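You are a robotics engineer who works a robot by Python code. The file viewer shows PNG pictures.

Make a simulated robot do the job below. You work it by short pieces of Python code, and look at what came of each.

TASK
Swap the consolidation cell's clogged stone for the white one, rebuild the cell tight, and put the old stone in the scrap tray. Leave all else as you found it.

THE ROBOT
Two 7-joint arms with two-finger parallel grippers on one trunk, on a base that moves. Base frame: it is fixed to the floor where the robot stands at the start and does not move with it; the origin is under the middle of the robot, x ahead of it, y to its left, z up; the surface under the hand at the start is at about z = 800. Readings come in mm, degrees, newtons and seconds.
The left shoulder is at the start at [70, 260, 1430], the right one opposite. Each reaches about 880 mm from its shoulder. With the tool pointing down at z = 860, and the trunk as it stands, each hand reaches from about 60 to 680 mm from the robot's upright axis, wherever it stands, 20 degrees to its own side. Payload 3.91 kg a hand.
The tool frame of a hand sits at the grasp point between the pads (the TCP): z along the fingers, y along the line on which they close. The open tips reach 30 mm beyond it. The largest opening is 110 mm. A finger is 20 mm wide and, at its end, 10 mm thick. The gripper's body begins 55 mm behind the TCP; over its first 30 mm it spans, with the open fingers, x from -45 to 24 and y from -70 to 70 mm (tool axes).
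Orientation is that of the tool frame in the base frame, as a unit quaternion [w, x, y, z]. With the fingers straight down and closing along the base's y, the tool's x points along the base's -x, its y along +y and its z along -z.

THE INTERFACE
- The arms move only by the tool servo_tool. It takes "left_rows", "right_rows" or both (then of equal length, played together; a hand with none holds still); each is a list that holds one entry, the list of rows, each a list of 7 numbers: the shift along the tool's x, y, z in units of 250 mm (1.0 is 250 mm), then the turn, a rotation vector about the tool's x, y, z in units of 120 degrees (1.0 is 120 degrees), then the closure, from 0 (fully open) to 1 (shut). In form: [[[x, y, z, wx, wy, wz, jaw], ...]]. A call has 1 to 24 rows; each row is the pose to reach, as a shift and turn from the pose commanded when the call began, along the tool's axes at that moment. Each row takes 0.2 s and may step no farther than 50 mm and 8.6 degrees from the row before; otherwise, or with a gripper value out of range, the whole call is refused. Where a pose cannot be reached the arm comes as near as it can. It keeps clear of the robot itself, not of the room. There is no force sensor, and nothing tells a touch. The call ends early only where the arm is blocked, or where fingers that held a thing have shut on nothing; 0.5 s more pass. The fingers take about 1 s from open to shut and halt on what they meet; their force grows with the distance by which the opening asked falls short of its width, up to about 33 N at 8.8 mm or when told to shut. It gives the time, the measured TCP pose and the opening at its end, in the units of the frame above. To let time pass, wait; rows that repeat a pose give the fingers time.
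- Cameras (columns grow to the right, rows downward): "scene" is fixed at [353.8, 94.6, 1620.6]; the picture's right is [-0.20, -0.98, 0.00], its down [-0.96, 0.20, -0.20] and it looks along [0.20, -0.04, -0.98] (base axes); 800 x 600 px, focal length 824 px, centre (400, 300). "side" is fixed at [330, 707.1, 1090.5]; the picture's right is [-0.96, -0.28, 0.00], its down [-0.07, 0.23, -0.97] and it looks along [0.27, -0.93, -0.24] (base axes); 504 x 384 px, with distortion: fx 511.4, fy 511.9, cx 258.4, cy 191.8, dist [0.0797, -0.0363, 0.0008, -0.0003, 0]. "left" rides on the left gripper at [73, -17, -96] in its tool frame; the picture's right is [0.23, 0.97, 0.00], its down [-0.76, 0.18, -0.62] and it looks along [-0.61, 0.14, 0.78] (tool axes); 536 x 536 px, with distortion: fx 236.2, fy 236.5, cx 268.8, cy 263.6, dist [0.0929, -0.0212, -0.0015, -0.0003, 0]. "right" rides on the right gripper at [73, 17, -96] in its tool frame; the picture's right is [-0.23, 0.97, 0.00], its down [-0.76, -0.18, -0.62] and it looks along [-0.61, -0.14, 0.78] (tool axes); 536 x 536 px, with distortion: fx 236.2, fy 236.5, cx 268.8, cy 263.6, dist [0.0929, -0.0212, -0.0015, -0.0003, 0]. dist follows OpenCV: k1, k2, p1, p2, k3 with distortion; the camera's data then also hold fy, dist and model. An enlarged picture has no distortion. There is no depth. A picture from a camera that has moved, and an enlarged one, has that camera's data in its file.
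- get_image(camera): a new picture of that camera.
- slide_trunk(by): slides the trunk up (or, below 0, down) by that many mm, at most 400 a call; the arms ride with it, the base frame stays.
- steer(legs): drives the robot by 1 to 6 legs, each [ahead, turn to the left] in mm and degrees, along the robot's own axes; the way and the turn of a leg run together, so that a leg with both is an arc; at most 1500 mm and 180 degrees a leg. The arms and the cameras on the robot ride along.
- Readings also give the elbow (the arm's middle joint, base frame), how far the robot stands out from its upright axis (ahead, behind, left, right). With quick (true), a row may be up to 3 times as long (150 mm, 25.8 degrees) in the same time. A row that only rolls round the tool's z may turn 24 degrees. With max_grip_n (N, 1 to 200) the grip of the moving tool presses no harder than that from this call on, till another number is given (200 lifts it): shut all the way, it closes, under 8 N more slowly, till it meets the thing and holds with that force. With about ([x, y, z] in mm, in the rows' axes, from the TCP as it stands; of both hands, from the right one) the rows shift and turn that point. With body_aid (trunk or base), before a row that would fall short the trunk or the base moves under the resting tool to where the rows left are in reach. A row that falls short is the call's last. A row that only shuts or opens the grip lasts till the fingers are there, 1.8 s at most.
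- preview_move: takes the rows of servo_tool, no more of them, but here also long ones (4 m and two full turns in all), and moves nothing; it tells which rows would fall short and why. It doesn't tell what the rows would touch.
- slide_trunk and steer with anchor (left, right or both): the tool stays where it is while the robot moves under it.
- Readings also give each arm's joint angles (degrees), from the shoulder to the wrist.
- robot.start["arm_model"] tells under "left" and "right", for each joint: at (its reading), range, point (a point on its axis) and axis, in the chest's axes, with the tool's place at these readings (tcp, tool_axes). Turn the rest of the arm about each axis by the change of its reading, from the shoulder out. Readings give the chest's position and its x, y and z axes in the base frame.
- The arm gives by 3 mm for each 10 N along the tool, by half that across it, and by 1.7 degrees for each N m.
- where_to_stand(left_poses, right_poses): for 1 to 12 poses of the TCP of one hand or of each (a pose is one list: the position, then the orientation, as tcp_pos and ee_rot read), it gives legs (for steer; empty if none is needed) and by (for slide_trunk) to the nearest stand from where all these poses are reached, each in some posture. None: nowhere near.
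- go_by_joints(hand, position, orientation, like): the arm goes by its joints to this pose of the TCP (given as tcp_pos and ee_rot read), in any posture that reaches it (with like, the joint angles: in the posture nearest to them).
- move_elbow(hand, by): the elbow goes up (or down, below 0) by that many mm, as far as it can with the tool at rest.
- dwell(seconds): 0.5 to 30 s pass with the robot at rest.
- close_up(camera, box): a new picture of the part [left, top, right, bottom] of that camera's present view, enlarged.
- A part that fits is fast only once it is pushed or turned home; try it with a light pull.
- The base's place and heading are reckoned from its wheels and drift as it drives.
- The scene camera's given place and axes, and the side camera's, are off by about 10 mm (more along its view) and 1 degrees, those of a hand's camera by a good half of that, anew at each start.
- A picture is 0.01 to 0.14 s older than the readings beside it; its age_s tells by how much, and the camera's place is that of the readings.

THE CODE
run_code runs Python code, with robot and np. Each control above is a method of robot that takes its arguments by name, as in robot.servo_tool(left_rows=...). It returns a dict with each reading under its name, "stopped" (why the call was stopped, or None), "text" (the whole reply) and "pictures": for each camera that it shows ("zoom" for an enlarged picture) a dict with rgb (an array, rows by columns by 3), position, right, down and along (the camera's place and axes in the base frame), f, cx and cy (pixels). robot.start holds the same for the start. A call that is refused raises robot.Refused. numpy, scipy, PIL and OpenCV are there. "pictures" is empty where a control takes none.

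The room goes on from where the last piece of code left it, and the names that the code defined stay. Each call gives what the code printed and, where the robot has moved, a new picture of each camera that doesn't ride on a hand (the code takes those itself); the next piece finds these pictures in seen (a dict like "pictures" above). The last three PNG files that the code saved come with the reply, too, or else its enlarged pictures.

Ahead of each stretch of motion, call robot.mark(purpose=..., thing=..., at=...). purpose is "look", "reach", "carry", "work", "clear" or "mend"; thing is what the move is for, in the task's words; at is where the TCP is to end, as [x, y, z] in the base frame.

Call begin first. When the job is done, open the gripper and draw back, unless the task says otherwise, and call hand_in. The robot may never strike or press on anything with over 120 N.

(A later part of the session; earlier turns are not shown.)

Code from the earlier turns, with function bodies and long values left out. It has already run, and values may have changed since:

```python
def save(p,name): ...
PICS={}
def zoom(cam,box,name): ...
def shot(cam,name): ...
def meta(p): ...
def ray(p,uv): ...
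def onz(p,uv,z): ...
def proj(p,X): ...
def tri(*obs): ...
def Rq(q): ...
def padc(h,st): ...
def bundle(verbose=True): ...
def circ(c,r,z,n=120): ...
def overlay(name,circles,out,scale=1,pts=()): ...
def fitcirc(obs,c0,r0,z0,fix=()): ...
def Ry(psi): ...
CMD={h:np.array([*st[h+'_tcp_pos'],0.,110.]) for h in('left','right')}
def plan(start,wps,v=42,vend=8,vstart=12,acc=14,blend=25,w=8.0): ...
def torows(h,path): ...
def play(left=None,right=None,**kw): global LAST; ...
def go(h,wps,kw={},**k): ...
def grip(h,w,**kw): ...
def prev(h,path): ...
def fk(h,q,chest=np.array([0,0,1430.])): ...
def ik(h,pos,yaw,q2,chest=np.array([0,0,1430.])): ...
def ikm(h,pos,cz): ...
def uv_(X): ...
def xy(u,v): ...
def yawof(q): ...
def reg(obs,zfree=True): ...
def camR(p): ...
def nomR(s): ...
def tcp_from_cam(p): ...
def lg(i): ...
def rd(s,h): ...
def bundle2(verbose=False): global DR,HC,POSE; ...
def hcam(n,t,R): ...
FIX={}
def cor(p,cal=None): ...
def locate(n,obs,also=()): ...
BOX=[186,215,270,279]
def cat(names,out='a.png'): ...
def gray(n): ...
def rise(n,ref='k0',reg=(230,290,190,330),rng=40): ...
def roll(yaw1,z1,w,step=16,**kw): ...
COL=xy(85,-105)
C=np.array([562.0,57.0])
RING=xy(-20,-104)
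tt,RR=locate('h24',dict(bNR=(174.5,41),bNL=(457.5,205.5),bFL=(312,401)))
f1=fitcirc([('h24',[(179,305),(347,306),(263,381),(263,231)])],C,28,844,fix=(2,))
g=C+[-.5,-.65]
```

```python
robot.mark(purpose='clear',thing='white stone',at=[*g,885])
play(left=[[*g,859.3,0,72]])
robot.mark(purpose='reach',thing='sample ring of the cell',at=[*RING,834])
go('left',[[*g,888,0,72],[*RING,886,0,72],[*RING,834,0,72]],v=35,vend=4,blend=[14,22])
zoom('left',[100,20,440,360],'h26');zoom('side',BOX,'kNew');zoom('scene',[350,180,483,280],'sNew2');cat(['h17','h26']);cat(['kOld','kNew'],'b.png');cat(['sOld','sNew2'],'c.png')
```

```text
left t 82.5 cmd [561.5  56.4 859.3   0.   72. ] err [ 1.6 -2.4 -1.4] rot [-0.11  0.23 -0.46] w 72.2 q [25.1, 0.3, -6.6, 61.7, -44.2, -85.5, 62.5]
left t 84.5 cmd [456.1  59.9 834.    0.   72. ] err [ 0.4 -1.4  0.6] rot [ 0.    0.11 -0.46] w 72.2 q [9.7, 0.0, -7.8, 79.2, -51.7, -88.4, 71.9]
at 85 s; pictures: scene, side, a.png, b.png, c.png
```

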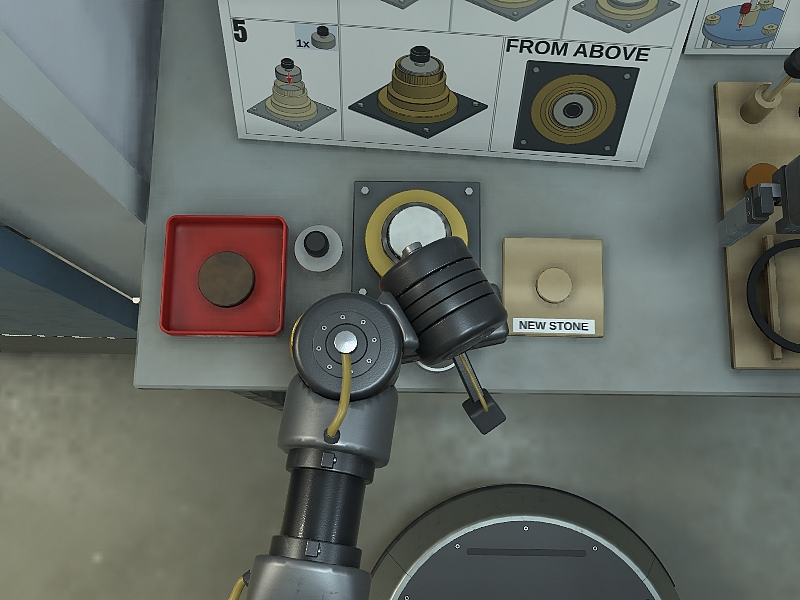

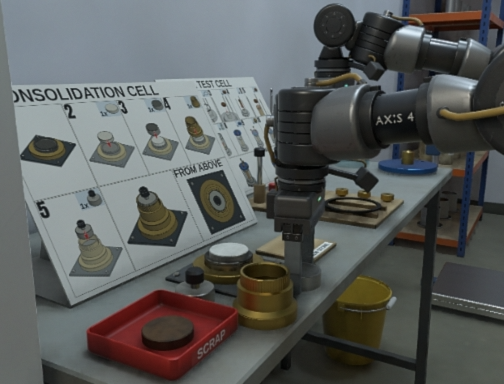

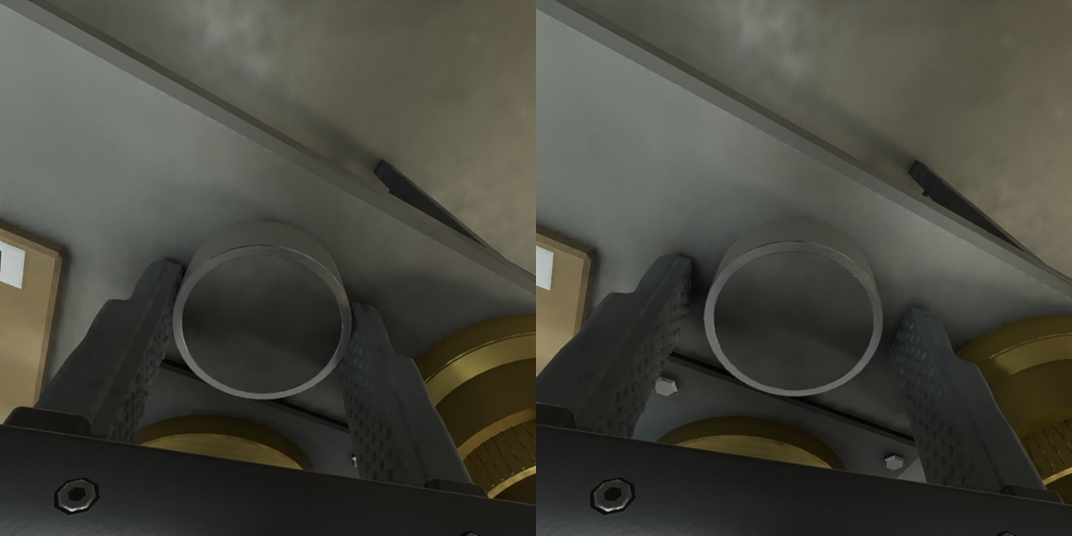

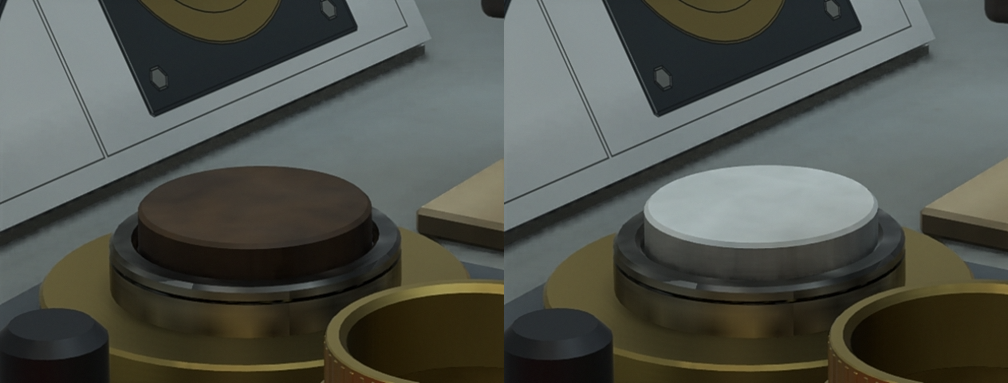

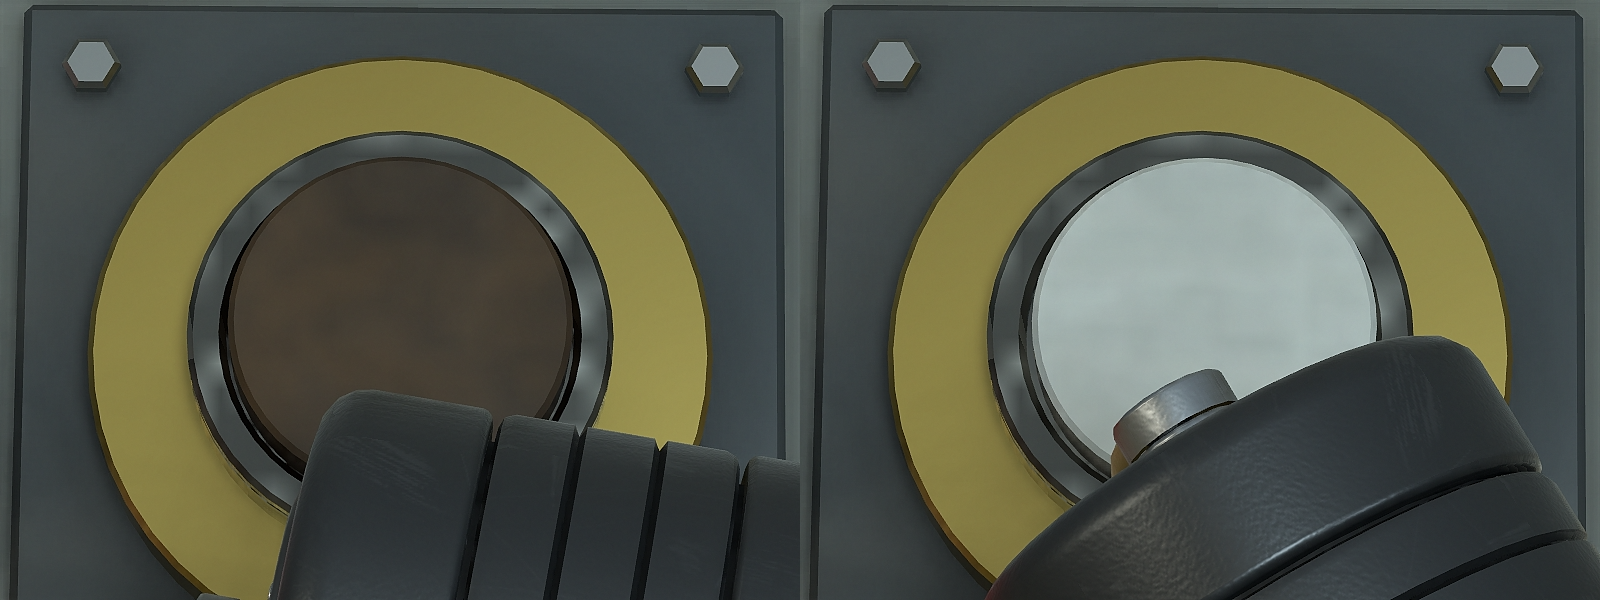

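```python
g=RING+[-.3,-1.2]
play(left=[[*g,833.8,0,0]],max_grip_n=15)
robot.mark(purpose='carry',thing='sample ring onto the white stone',at=[*C,871.5])
go('left',[[*g,888,8,0],[*C,890,76,0],[*C,875,78,0]],v=30,vstart=5,vend=3,blend=[16,8])
zoom('left',[100,20,440,360],'h27');zoom('side',BOX,'k27');cat(['h16','h27']);cat(['k15','k27'],'b.png')
```

```text
left t 85.7 cmd [455.8  58.7 833.8   0.    0. ] err [ 2.3 -3.3  0.3] rot [ 0.    0.23 -0.34] w 55.8 q [9.9, 0.0, -8.2, 78.9, -51.4, -88.2, 72.0]
left t 88.9 cmd [562.  57. 875.  78.   0.] err [ 0.7 -2.1  0.9] rot [-0.06  0.25 -0.43] w 55.5 q [21.1, -3.0, -6.3, 70.1, -15.5, -91.6, 112.8]
at 89 s; pictures: scene, side, k27.png, a.png, b.png
```

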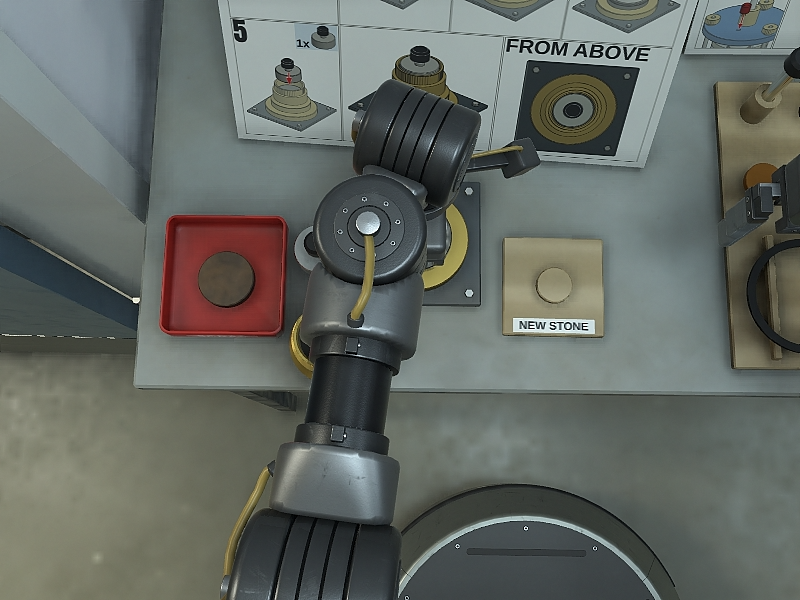

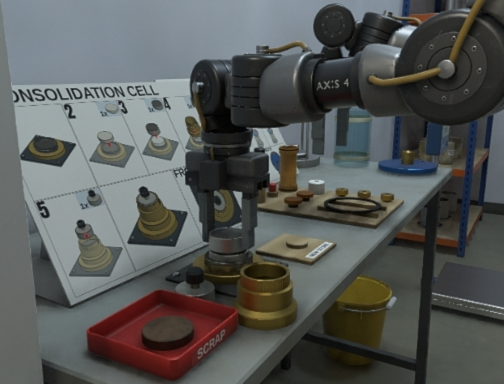

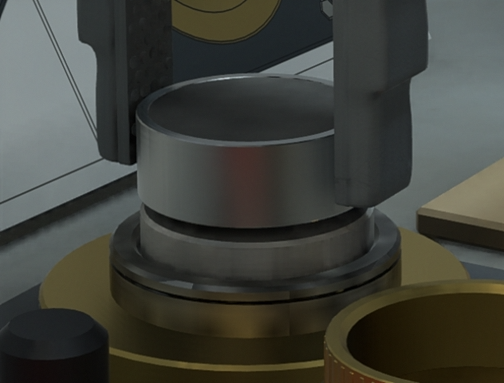

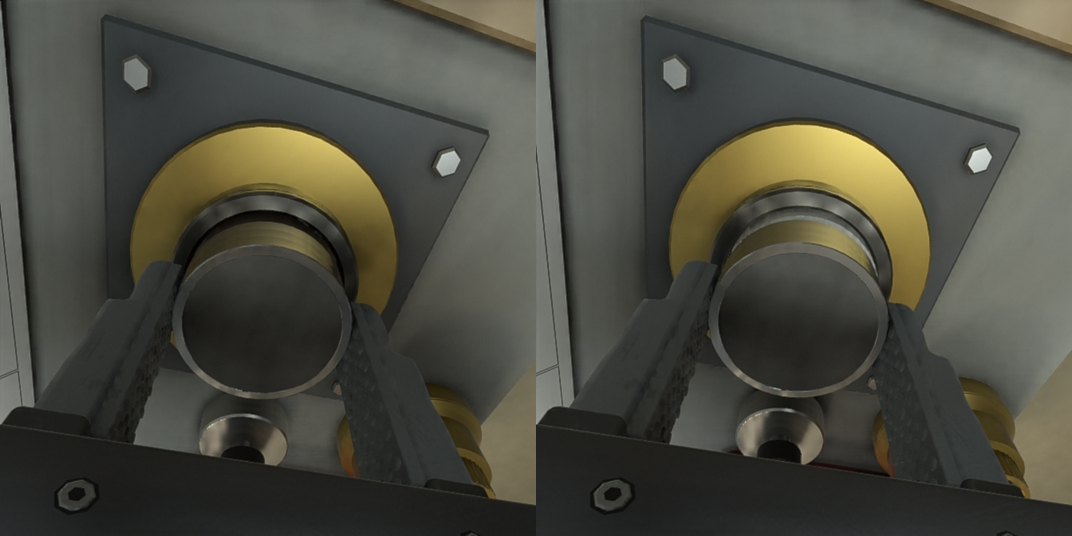

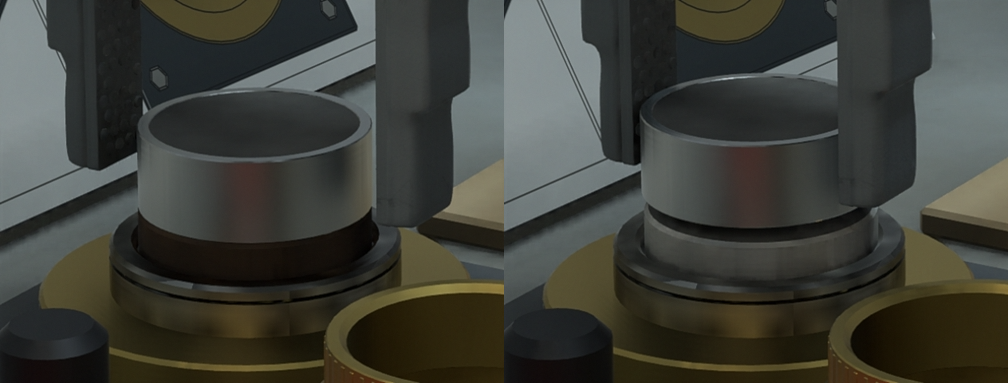

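```python
tt,RR=locate('h27',dict(bFR=(139.5,72.5),bNR=(444.5,159),bNL=(338,384)))
print(fitcirc([('h27',[(172,318),(352,321),(262,243),(260,398)])],C,27.8,861,fix=(2,)))
print(fitcirc([('h15',[(173,322),(351,325),(262,251),(260,402)])],C,27.8,858,fix=(2,)))
print(fitcirc([('h27',[(172,318),(352,321),(262,243),(260,398)]),('k27',[(136,110),(253,148),(253,73)])],C,27.8,861,fix=(2,)))
print(fitcirc([('h15',[(173,322),(351,325),(262,251),(260,402)]),('k15',[(138,125),(255,163),(255,88)])],C,27.8,858,fix=(2,)))
```

```text
TCP [562.61  57.59 875.52] minus cmd [0.61 0.59 0.52] res [-0.8 -0.1 -0.9  0.6  2.6 -0.6] tilt [ 0.02  0.24 -0.17]
(array([562.54,  56.66,  27.8 , 861.38]), array([-0., -0.,  0.,  0.]))
(array([562.34,  57.25,  27.8 , 857.58]), array([ 0.2,  0.2, -0.2, -0.2]))
(array([562.42,  56.75,  27.8 , 861.1 ]), array([ 0.6, -0.2, -0. ,  0.3, -0.6,  0.6,  0.6]))
(array([562.06,  57.17,  27.8 , 857.51]), array([ 1. , -0.7, -0.6,  0.1, -1.5,  0. ,  0.1]))
at 89 s; pictures: none, as the robot has not moved
```

```python
g=C+[-.3,.2]
play(left=[[*g,873,78,0],[*g,870.8,78,0]])
robot.mark(purpose='clear',thing='sample ring of the cell',at=[*g,910])
grip('left',76)
zoom('left',[100,20,440,360],'h28');zoom('side',BOX,'k28');cat(['h15','h28']);cat(['k15','k28'],'b.png')
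prev('left',[[*g,912,82,76],[*COL,910,140,76],[*COL,872,140,76],[*COL,948,150,76],[*C,948,190,76],[*C,898,200,76]])
```

```text
left t 89.6 cmd [561.7  57.2 870.8  78.    0. ] err [ 0.8 -3.4  0.7] rot [-0.14  0.18 -0.43] w 55.5 q [21.1, -2.9, -6.5, 69.5, -15.3, -90.9, 112.8]
left t 90.4 cmd [561.7  57.2 870.8  78.   76. ] err [ 1.5 -1.8  1. ] rot [-0.14  0.18 -0.43] w 76.6 q [21.1, -2.9, -6.6, 69.4, -15.3, -90.7, 112.8]
every row is in reach
at 90 s; pictures: scene, side, k28.png, a.png, b.png
```

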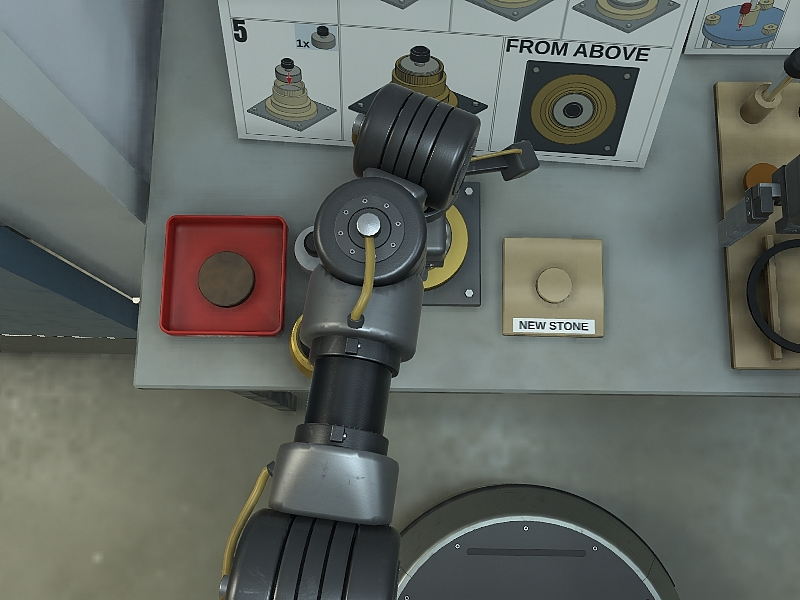

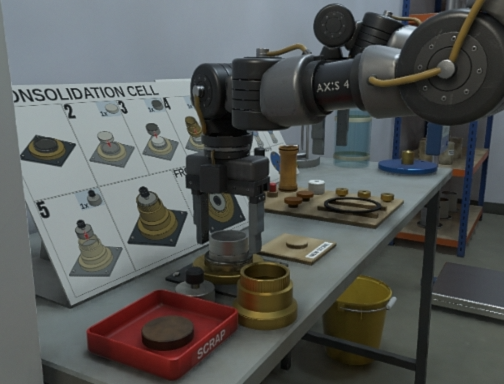

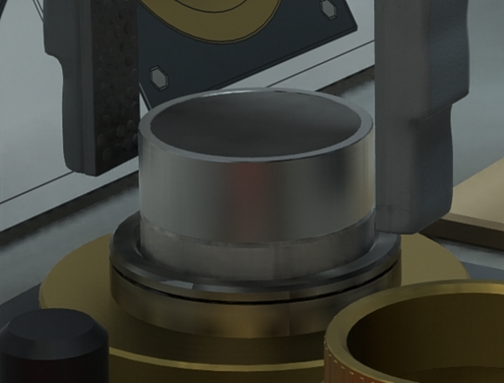

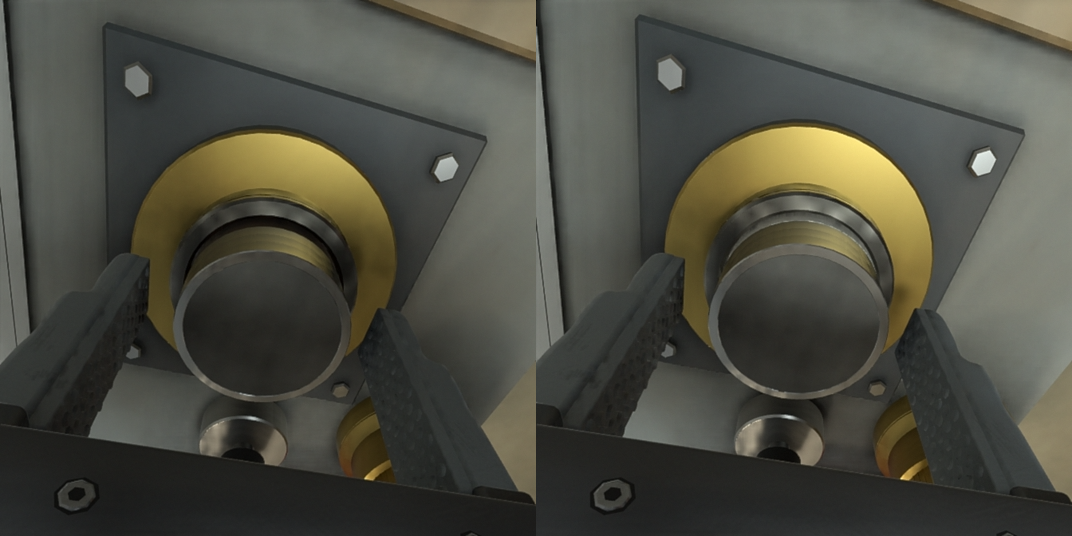

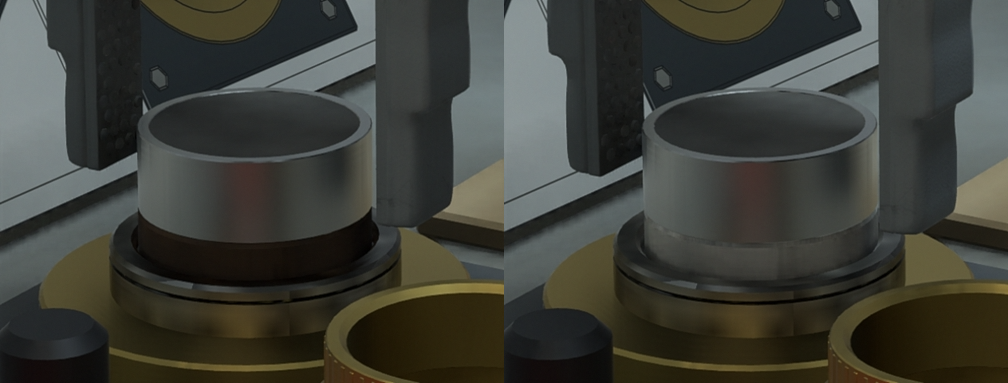

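```python
CO=COL+[-.3,-1.2]
robot.mark(purpose='reach',thing='collar of the cell',at=[*CO,872])
go('left',[[*g,912,82,76],[*CO,910,147,76],[*CO,872,150,76]],v=35,vend=4,blend=18)
zoom('left',[180,110,360,290],'h29');zoom('scene',[350,180,483,280],'s29');cat(['h9','h29']);cat(['s13','s29'],'b.png')
```

```text
left t 93.4 cmd [477.6 161.6 872.  150.   76. ] err [ 1.3 -3.4 -0.1] rot [-0.11  0.03 -0.49] w 76.6 q [2.9, 0.7, -2.1, 94.5, 6.9, -97.5, 157.6]
at 93 s; pictures: scene, side, s29.png, a.png, b.png
```

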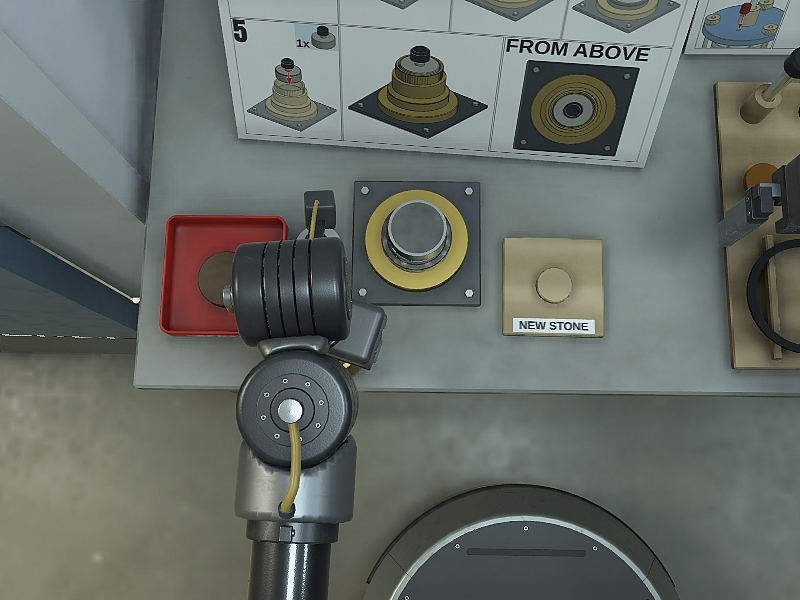

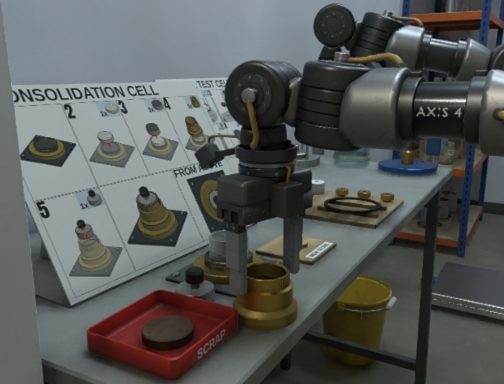

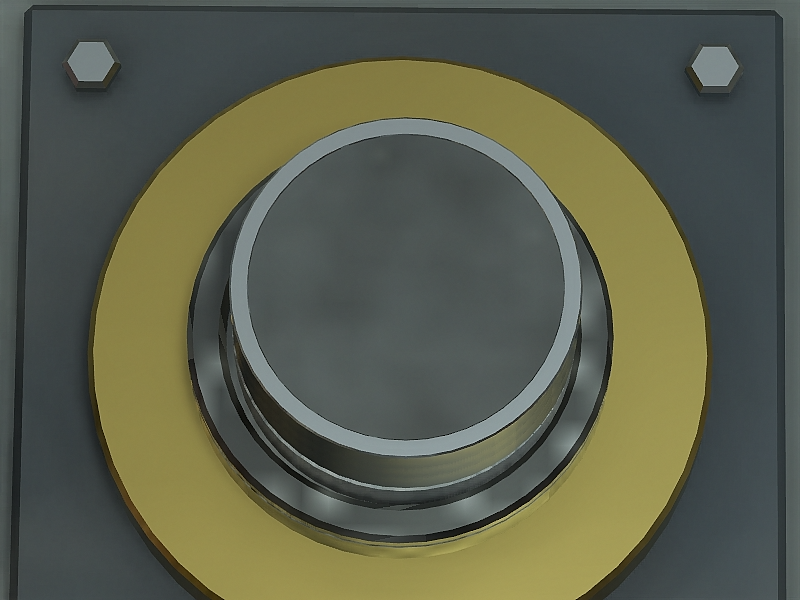

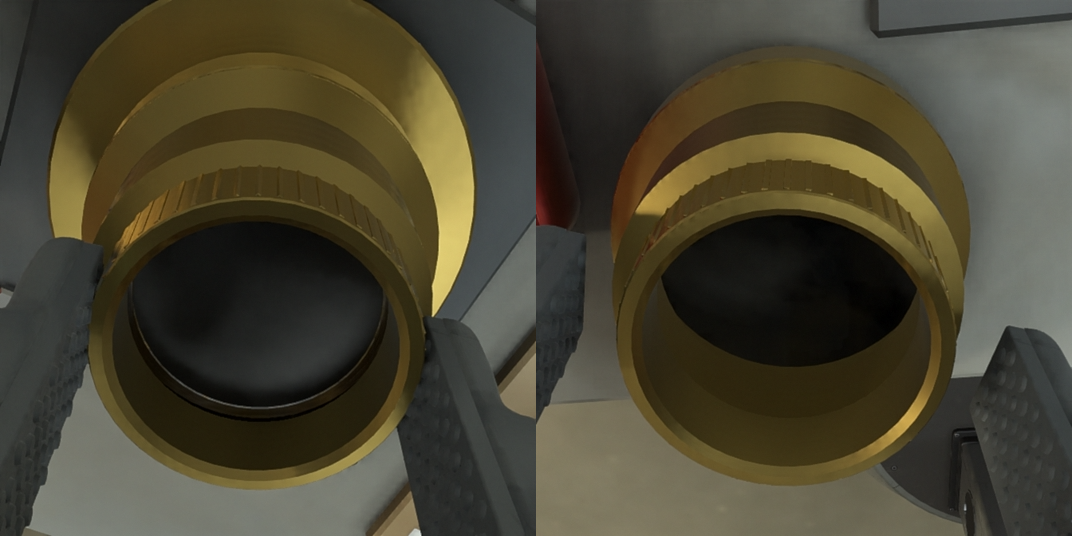

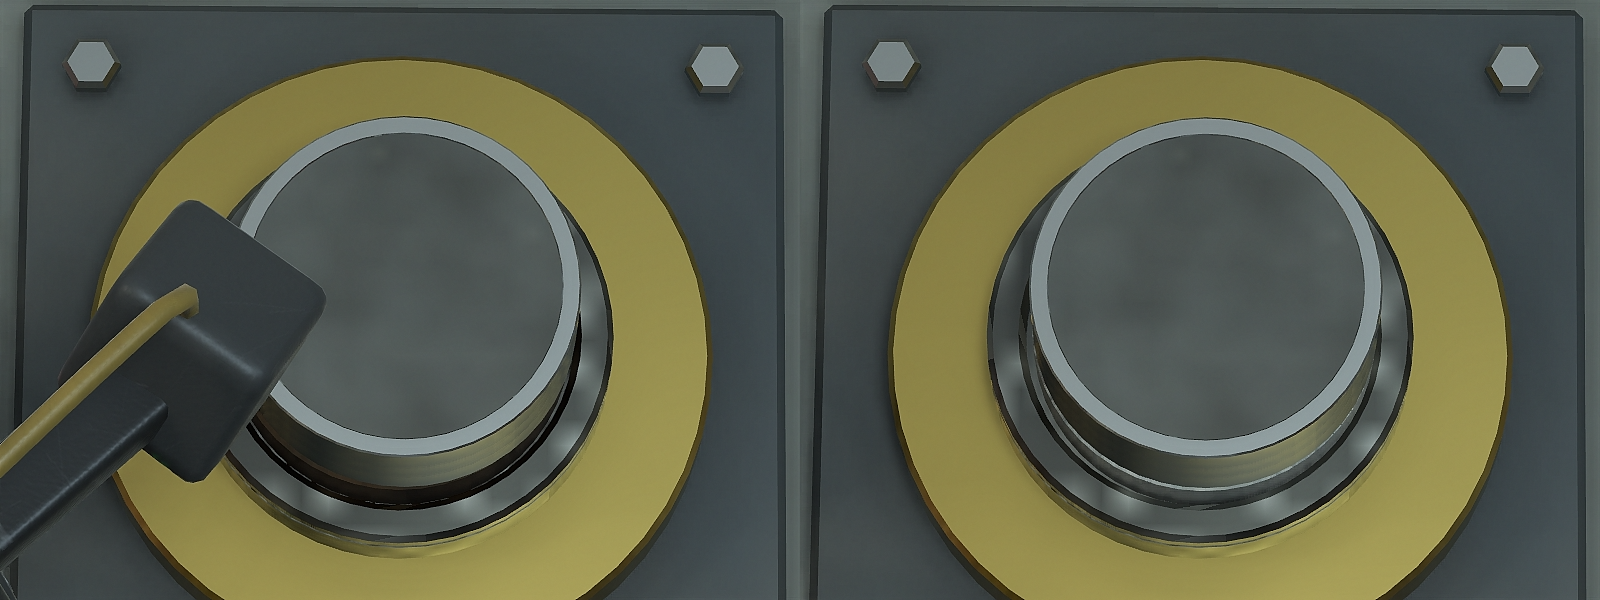

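```python
def inhand(n,pts,r,z0):
    c=CMD['left'];FIX[id(PICS[n])]=hcam(n,c[:3],Ry(c[3]));f=fitcirc([(n,pts)],c[:2],r,c[2]+z0,fix=(2,));return (f[0][[0,1,3]]-c[:3]).round(2),f[1]
a=inhand('h29',[(80,338),(420,340),(250,192),(250,486)],29.5,-16);b=inhand('h9',[(88,343),(426,345),(257,198),(257,490)],29.5,-16);print(a,b)
d=a[0]-b[0];assert np.abs(d).max()<2.5
g=CMD['left'].copy();g[:3]+=d;g[4]=0
play(left=[g],max_grip_n=200)
zoom('left',[180,110,360,290],'h30')
robot.mark(purpose='carry',thing='collar onto the cell',at=[*C,898])
go('left',[[*g[:2],948,152,0],[*C,950,186,0],[*C,930,190,0]],v=30,vstart=5,vend=4,blend=[22,10])
zoom('left',[150,60,390,300],'h31');zoom('side',BOX,'k31');zoom('left',[180,110,360,290],'h31b');cat(['h30','h31b']);cat(['h12','h31'],'b.png');cat(['k11','k31'],'c.png')
```

```text
(array([  0.43,   1.18, -18.23]), array([ 0.4,  0.4, -0.4, -0.5])) (array([ -0.8 ,   0.3 , -18.17]), array([ 0.1,  0.1, -0.1, -0.1]))
left t 94.4 cmd [478.8 162.5 871.9 150.    0. ] err [ 1.5 -2.9  1.3] rot [ 0.03  0.11 -0.27] w 58.2 q [3.1, 0.8, -2.1, 94.3, 7.0, -97.5, 157.6]
left t 97.0 cmd [562.  57. 930. 190.   0.] err [-0.3 -3.   1. ] rot [-0.01  0.11 -0.48] w 58.2 q [26.7, -0.4, -29.5, 73.1, 61.4, -104.2, 168.8]
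at 97 s; pictures: scene, side, a.png, b.png, c.png
```

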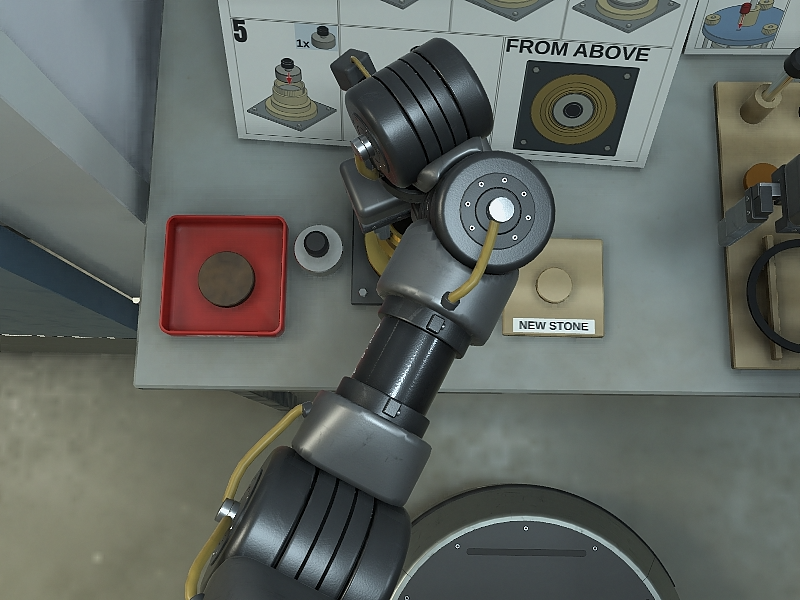

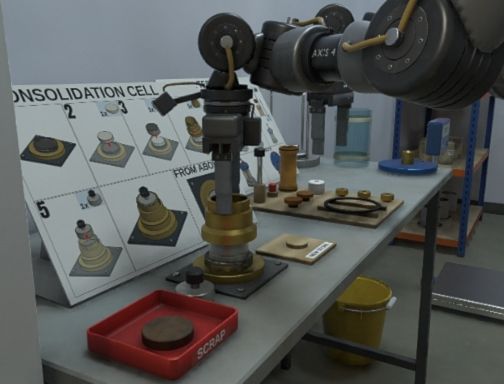

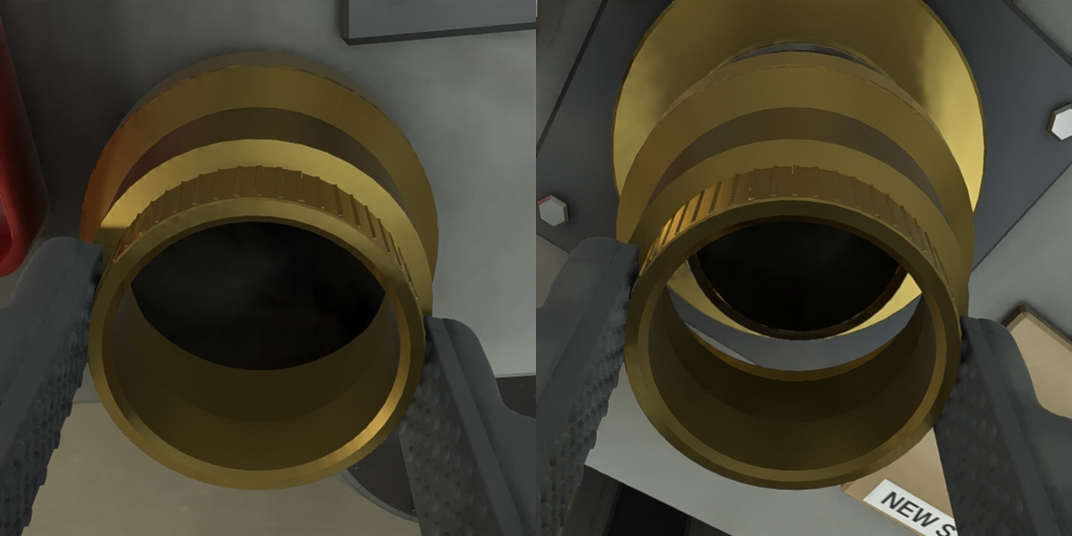

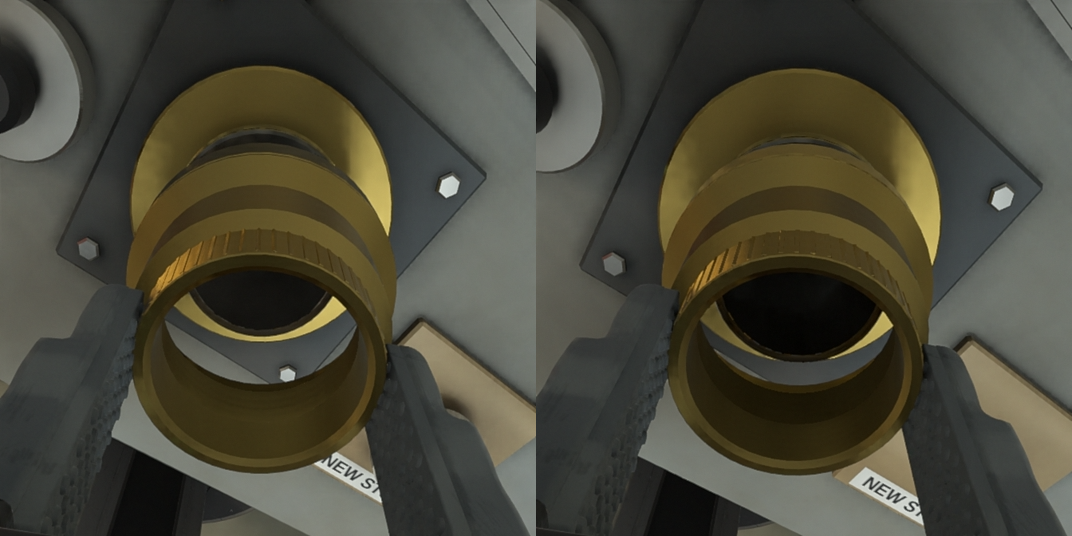

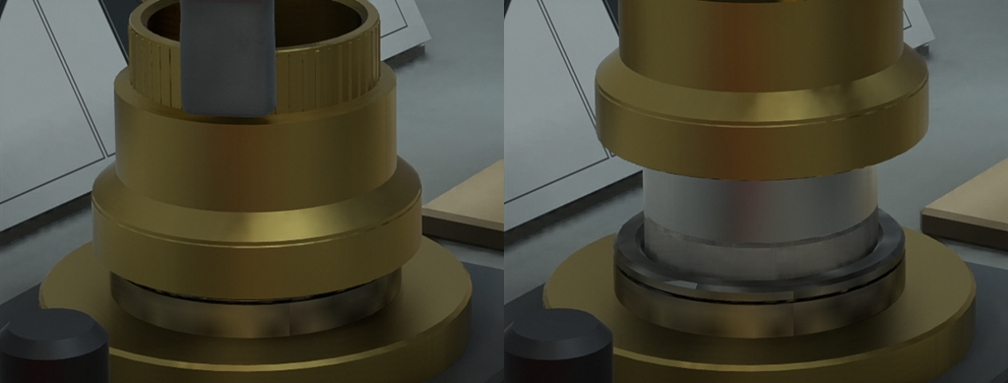

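```python
tt,RR=locate('h31',dict(bNL=(77,264),bFR=(466.5,197),lTL=(331,466),lBL=(313,483)),also=('h31b',))
print('collar',fitcirc([('h31b',[(88,343),(426,345),(257,198),(257,490)])],C,29.5,912,fix=(2,)))
print('base',fitcirc([('h31',[(122,212),(405,212),(264,68)])],C,51.6,816.7,fix=(2,3)))
print('skirt now',fitcirc([('k31',[(91,76),(425,74),(258,127)])],C,39.5,870,fix=(1,)))
print('skirt tight',fitcirc([('k0',[(90,226),(420,224),(255,281)])],C,39.5,832,fix=(1,)))
```

```text
TCP [560.8   57.31 930.52] minus cmd [-1.2   0.31  0.52] res [ 0.3  0.5  0.5 -0.4 -1.3  0.4  0.  -0.5] tilt [-0.03  0.09 -0.1 ]
collar (array([559.98,  57.03,  29.5 , 912.39]), array([ 0.,  0., -0., -0.]))
base (array([561.85,  57.62,  51.6 , 816.7 ]), array([-0.2, -0.2,  0.1]))
skirt now (array([560.81,  57.  ,  39.41, 870.15]), array([-0., -0.,  0.]))
skirt tight (array([561.94,  57.  ,  39.43, 833.3 ]), array([-0., -0.,  0.]))
at 97 s; pictures: none, as the robot has not moved
```

```python
G=C+[1.3,.4]
play(left=[[*G,z,190,0] for z in(927,922,917,912,908,904,901,898.5,897)])
zoom('side',BOX,'k32');zoom('left',[180,110,360,290],'h32');print(rise('k32',rng=70));cat(['h11','h32']);cat(['k11','k32'],'c.png')
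```

```text
left t 99.0 cmd [563.3  57.4 897.  190.    0. ] err [-0.6 -2.8  2.4] rot [ 0.01 -0.11 -0.24] w 58.2 q [27.4, -7.4, -19.3, 62.8, 68.9, -92.7, 154.1]
(np.float64(6.0), np.float64(0.93))
at 99 s; pictures: scene, side, h32.png, a.png, c.png
```

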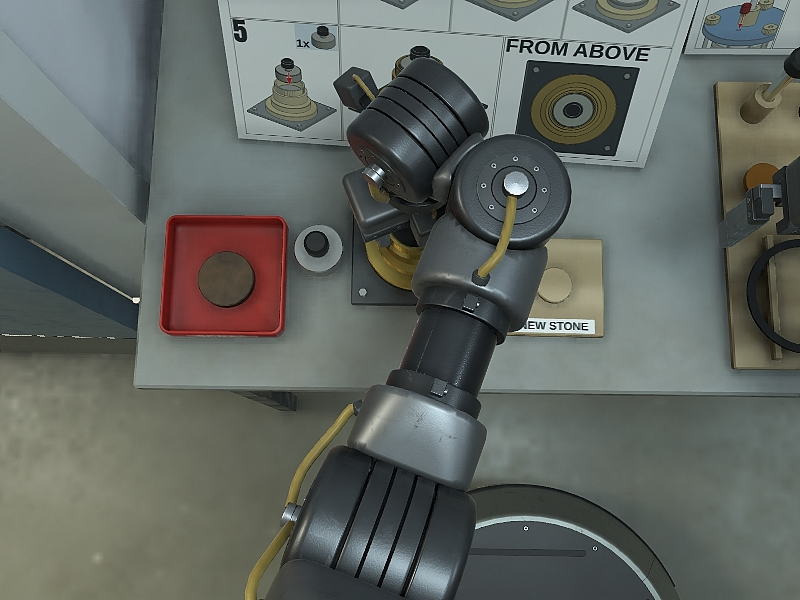

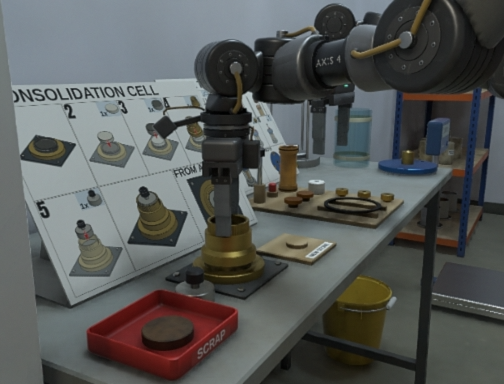

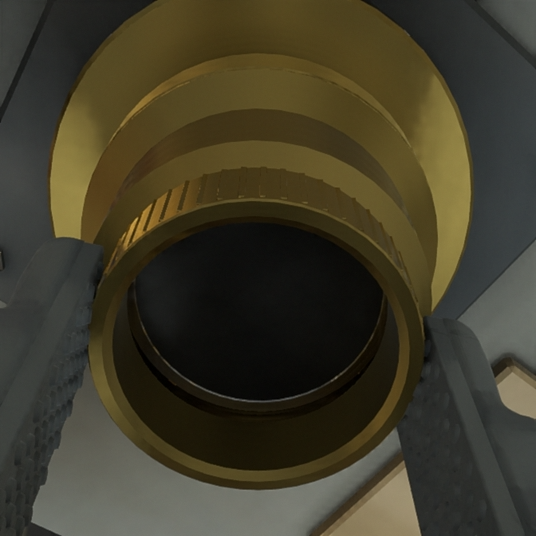

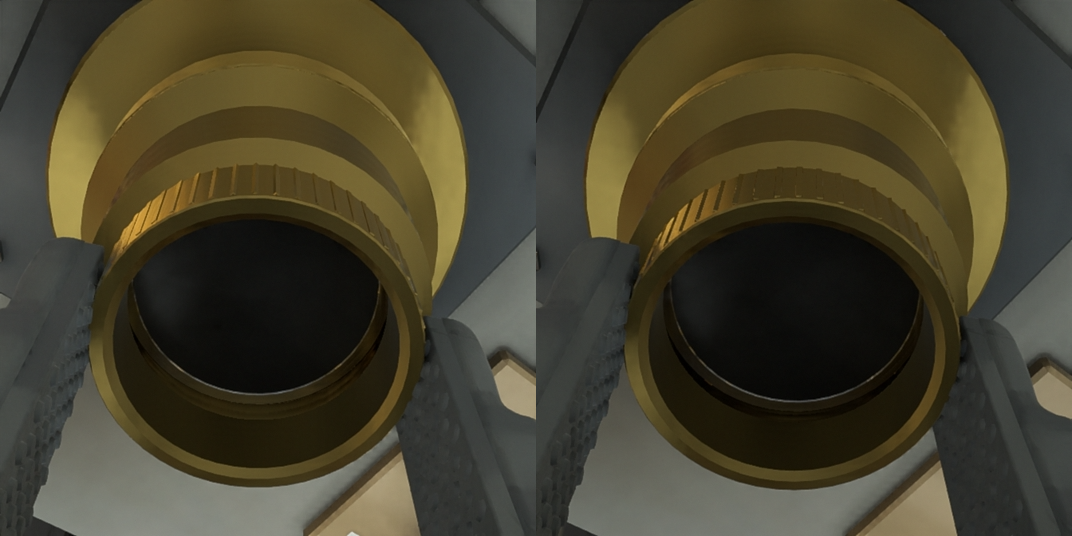

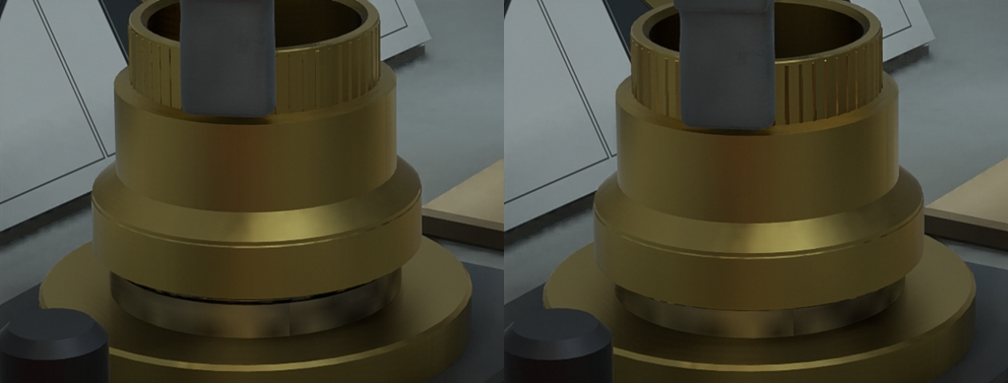

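```python
robot.mark(purpose='work',thing='collar of the cell (screw tight)',at=[*C,891])
play(left=[[*(C+[1,.3]),896.4,186,0],[*(C+[.7,.3]),896,178,0]]+[[*(C+[.5,.2]),896-.1*i,170-14*i,0] for i in range(10)])
zoom('side',BOX,'k33');zoom('left',[180,110,360,290],'h33');print(rise('k33',rng=50),rise('k33',reg=(70,170,220,330),rng=50),6-(190-44)/180);cat(['h32','h33']);cat(['k32','k33'],'c.png')
```

```text
left t 101.8 cmd [562.5  57.2 895.1  44.    0. ] err [ 0.2 -3.5  4.8] rot [-0.11 -0.04 -0.1 ] w 57.8 q [20.5, -3.5, -10.4, 75.0, 4.8, -95.8, 63.0]
(np.float64(5.2), np.float64(0.37)) (np.float64(5.25), np.float64(0.45)) 5.188888888888889
at 102 s; pictures: scene, side, h33.png, a.png, c.png
```

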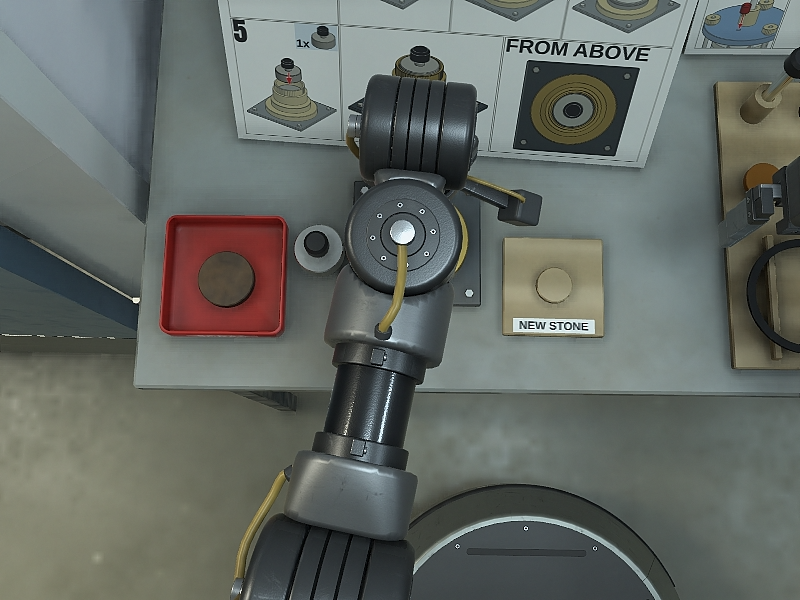

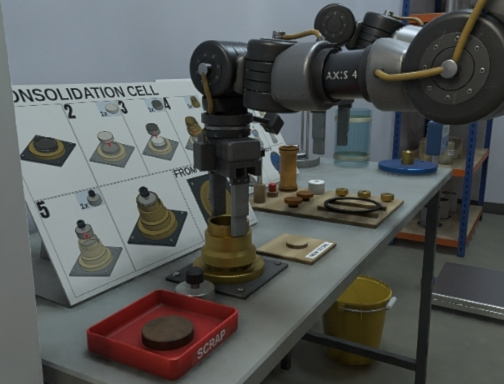

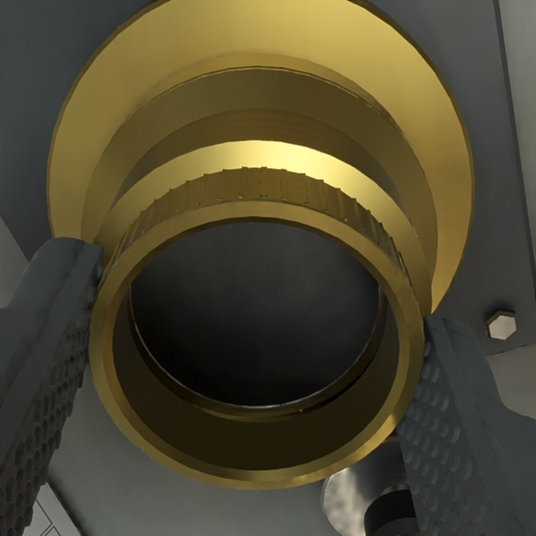

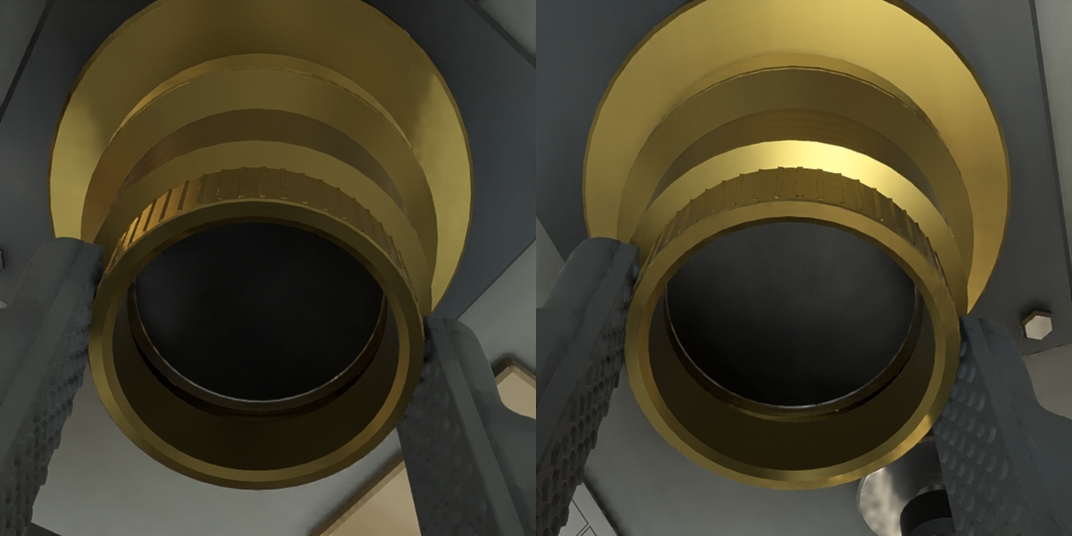

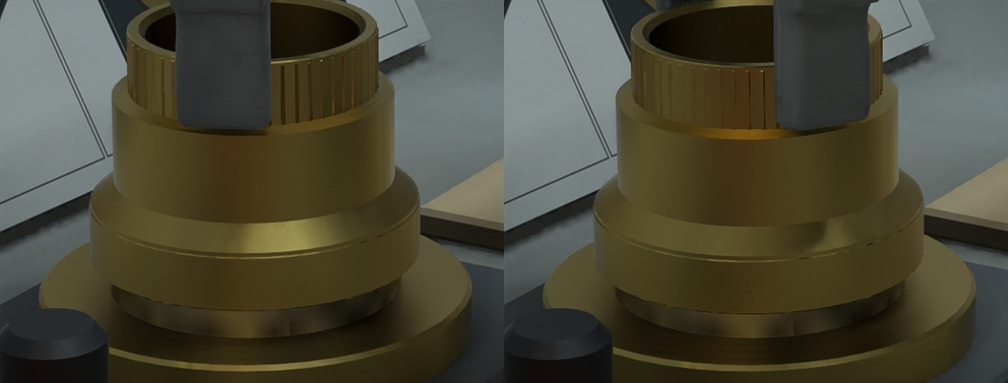

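```python
G=C+[.3,.1]
roll(-200,895.2,0,step=17)
zoom('side',BOX,'k34');print(rise('k34'),6-390/180)
play(left=[[*G,896,-200,76]])
roll(190,896,76,step=22)
grip('left',0)
zoom('left',[180,110,360,290],'h34')
roll(-200,893.4,0,step=18)
zoom('side',BOX,'k35');zoom('left',[180,110,360,290],'h35');print(rise('k35'),6-780/180);cat(['h34','h35']);cat(['k0','k34','k35'],'c.png')
```

```text
left t 105.3 cmd [ 562.5   57.2  895.2 -200.     0. ] err [-0.1 -2.3  1.7] rot [ 0.02  0.11 -0.39] w 57.7 q [28.9, -1.2, 0.5, 61.4, -70.7, -91.4, -116.7]
(np.float64(3.82), np.float64(0.97)) 3.8333333333333335
left t 106.2 cmd [ 562.3   57.1  896.  -200.    76. ] err [ 1.6 -2.5 -1. ] rot [ 0.02  0.11 -0.51] w 75.7 q [28.9, -1.1, 0.2, 61.4, -70.7, -91.2, -116.6]
left t 110.4 cmd [562.3  57.1 896.  190.   76. ] err [ 0.9 -1.6  0.5] rot [ 0.1   0.12 -0.02] w 75.7 q [28.4, -9.1, -17.0, 60.4, 74.7, -90.4, 147.3]
left t 111.4 cmd [562.3  57.1 896.  190.    0. ] err [ 0.8 -2.   0.1] rot [-0.01  0.11 -0.02] w 58.2 q [28.5, -9.2, -16.7, 60.2, 74.6, -90.2, 147.2]
left t 116.4 cmd [ 562.3   57.1  893.4 -200.     0. ] err [ 0.5 -2.5  0.1] rot [ 0.27  0.19 -0.73] w 58.2 q [29.4, -0.6, -0.7, 60.4, -71.4, -90.3, -115.5]
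(np.float64(1.65), np.float64(0.98)) 1.666666666666667
at 116 s; pictures: scene, side, h35.png, a.png, c.png
```

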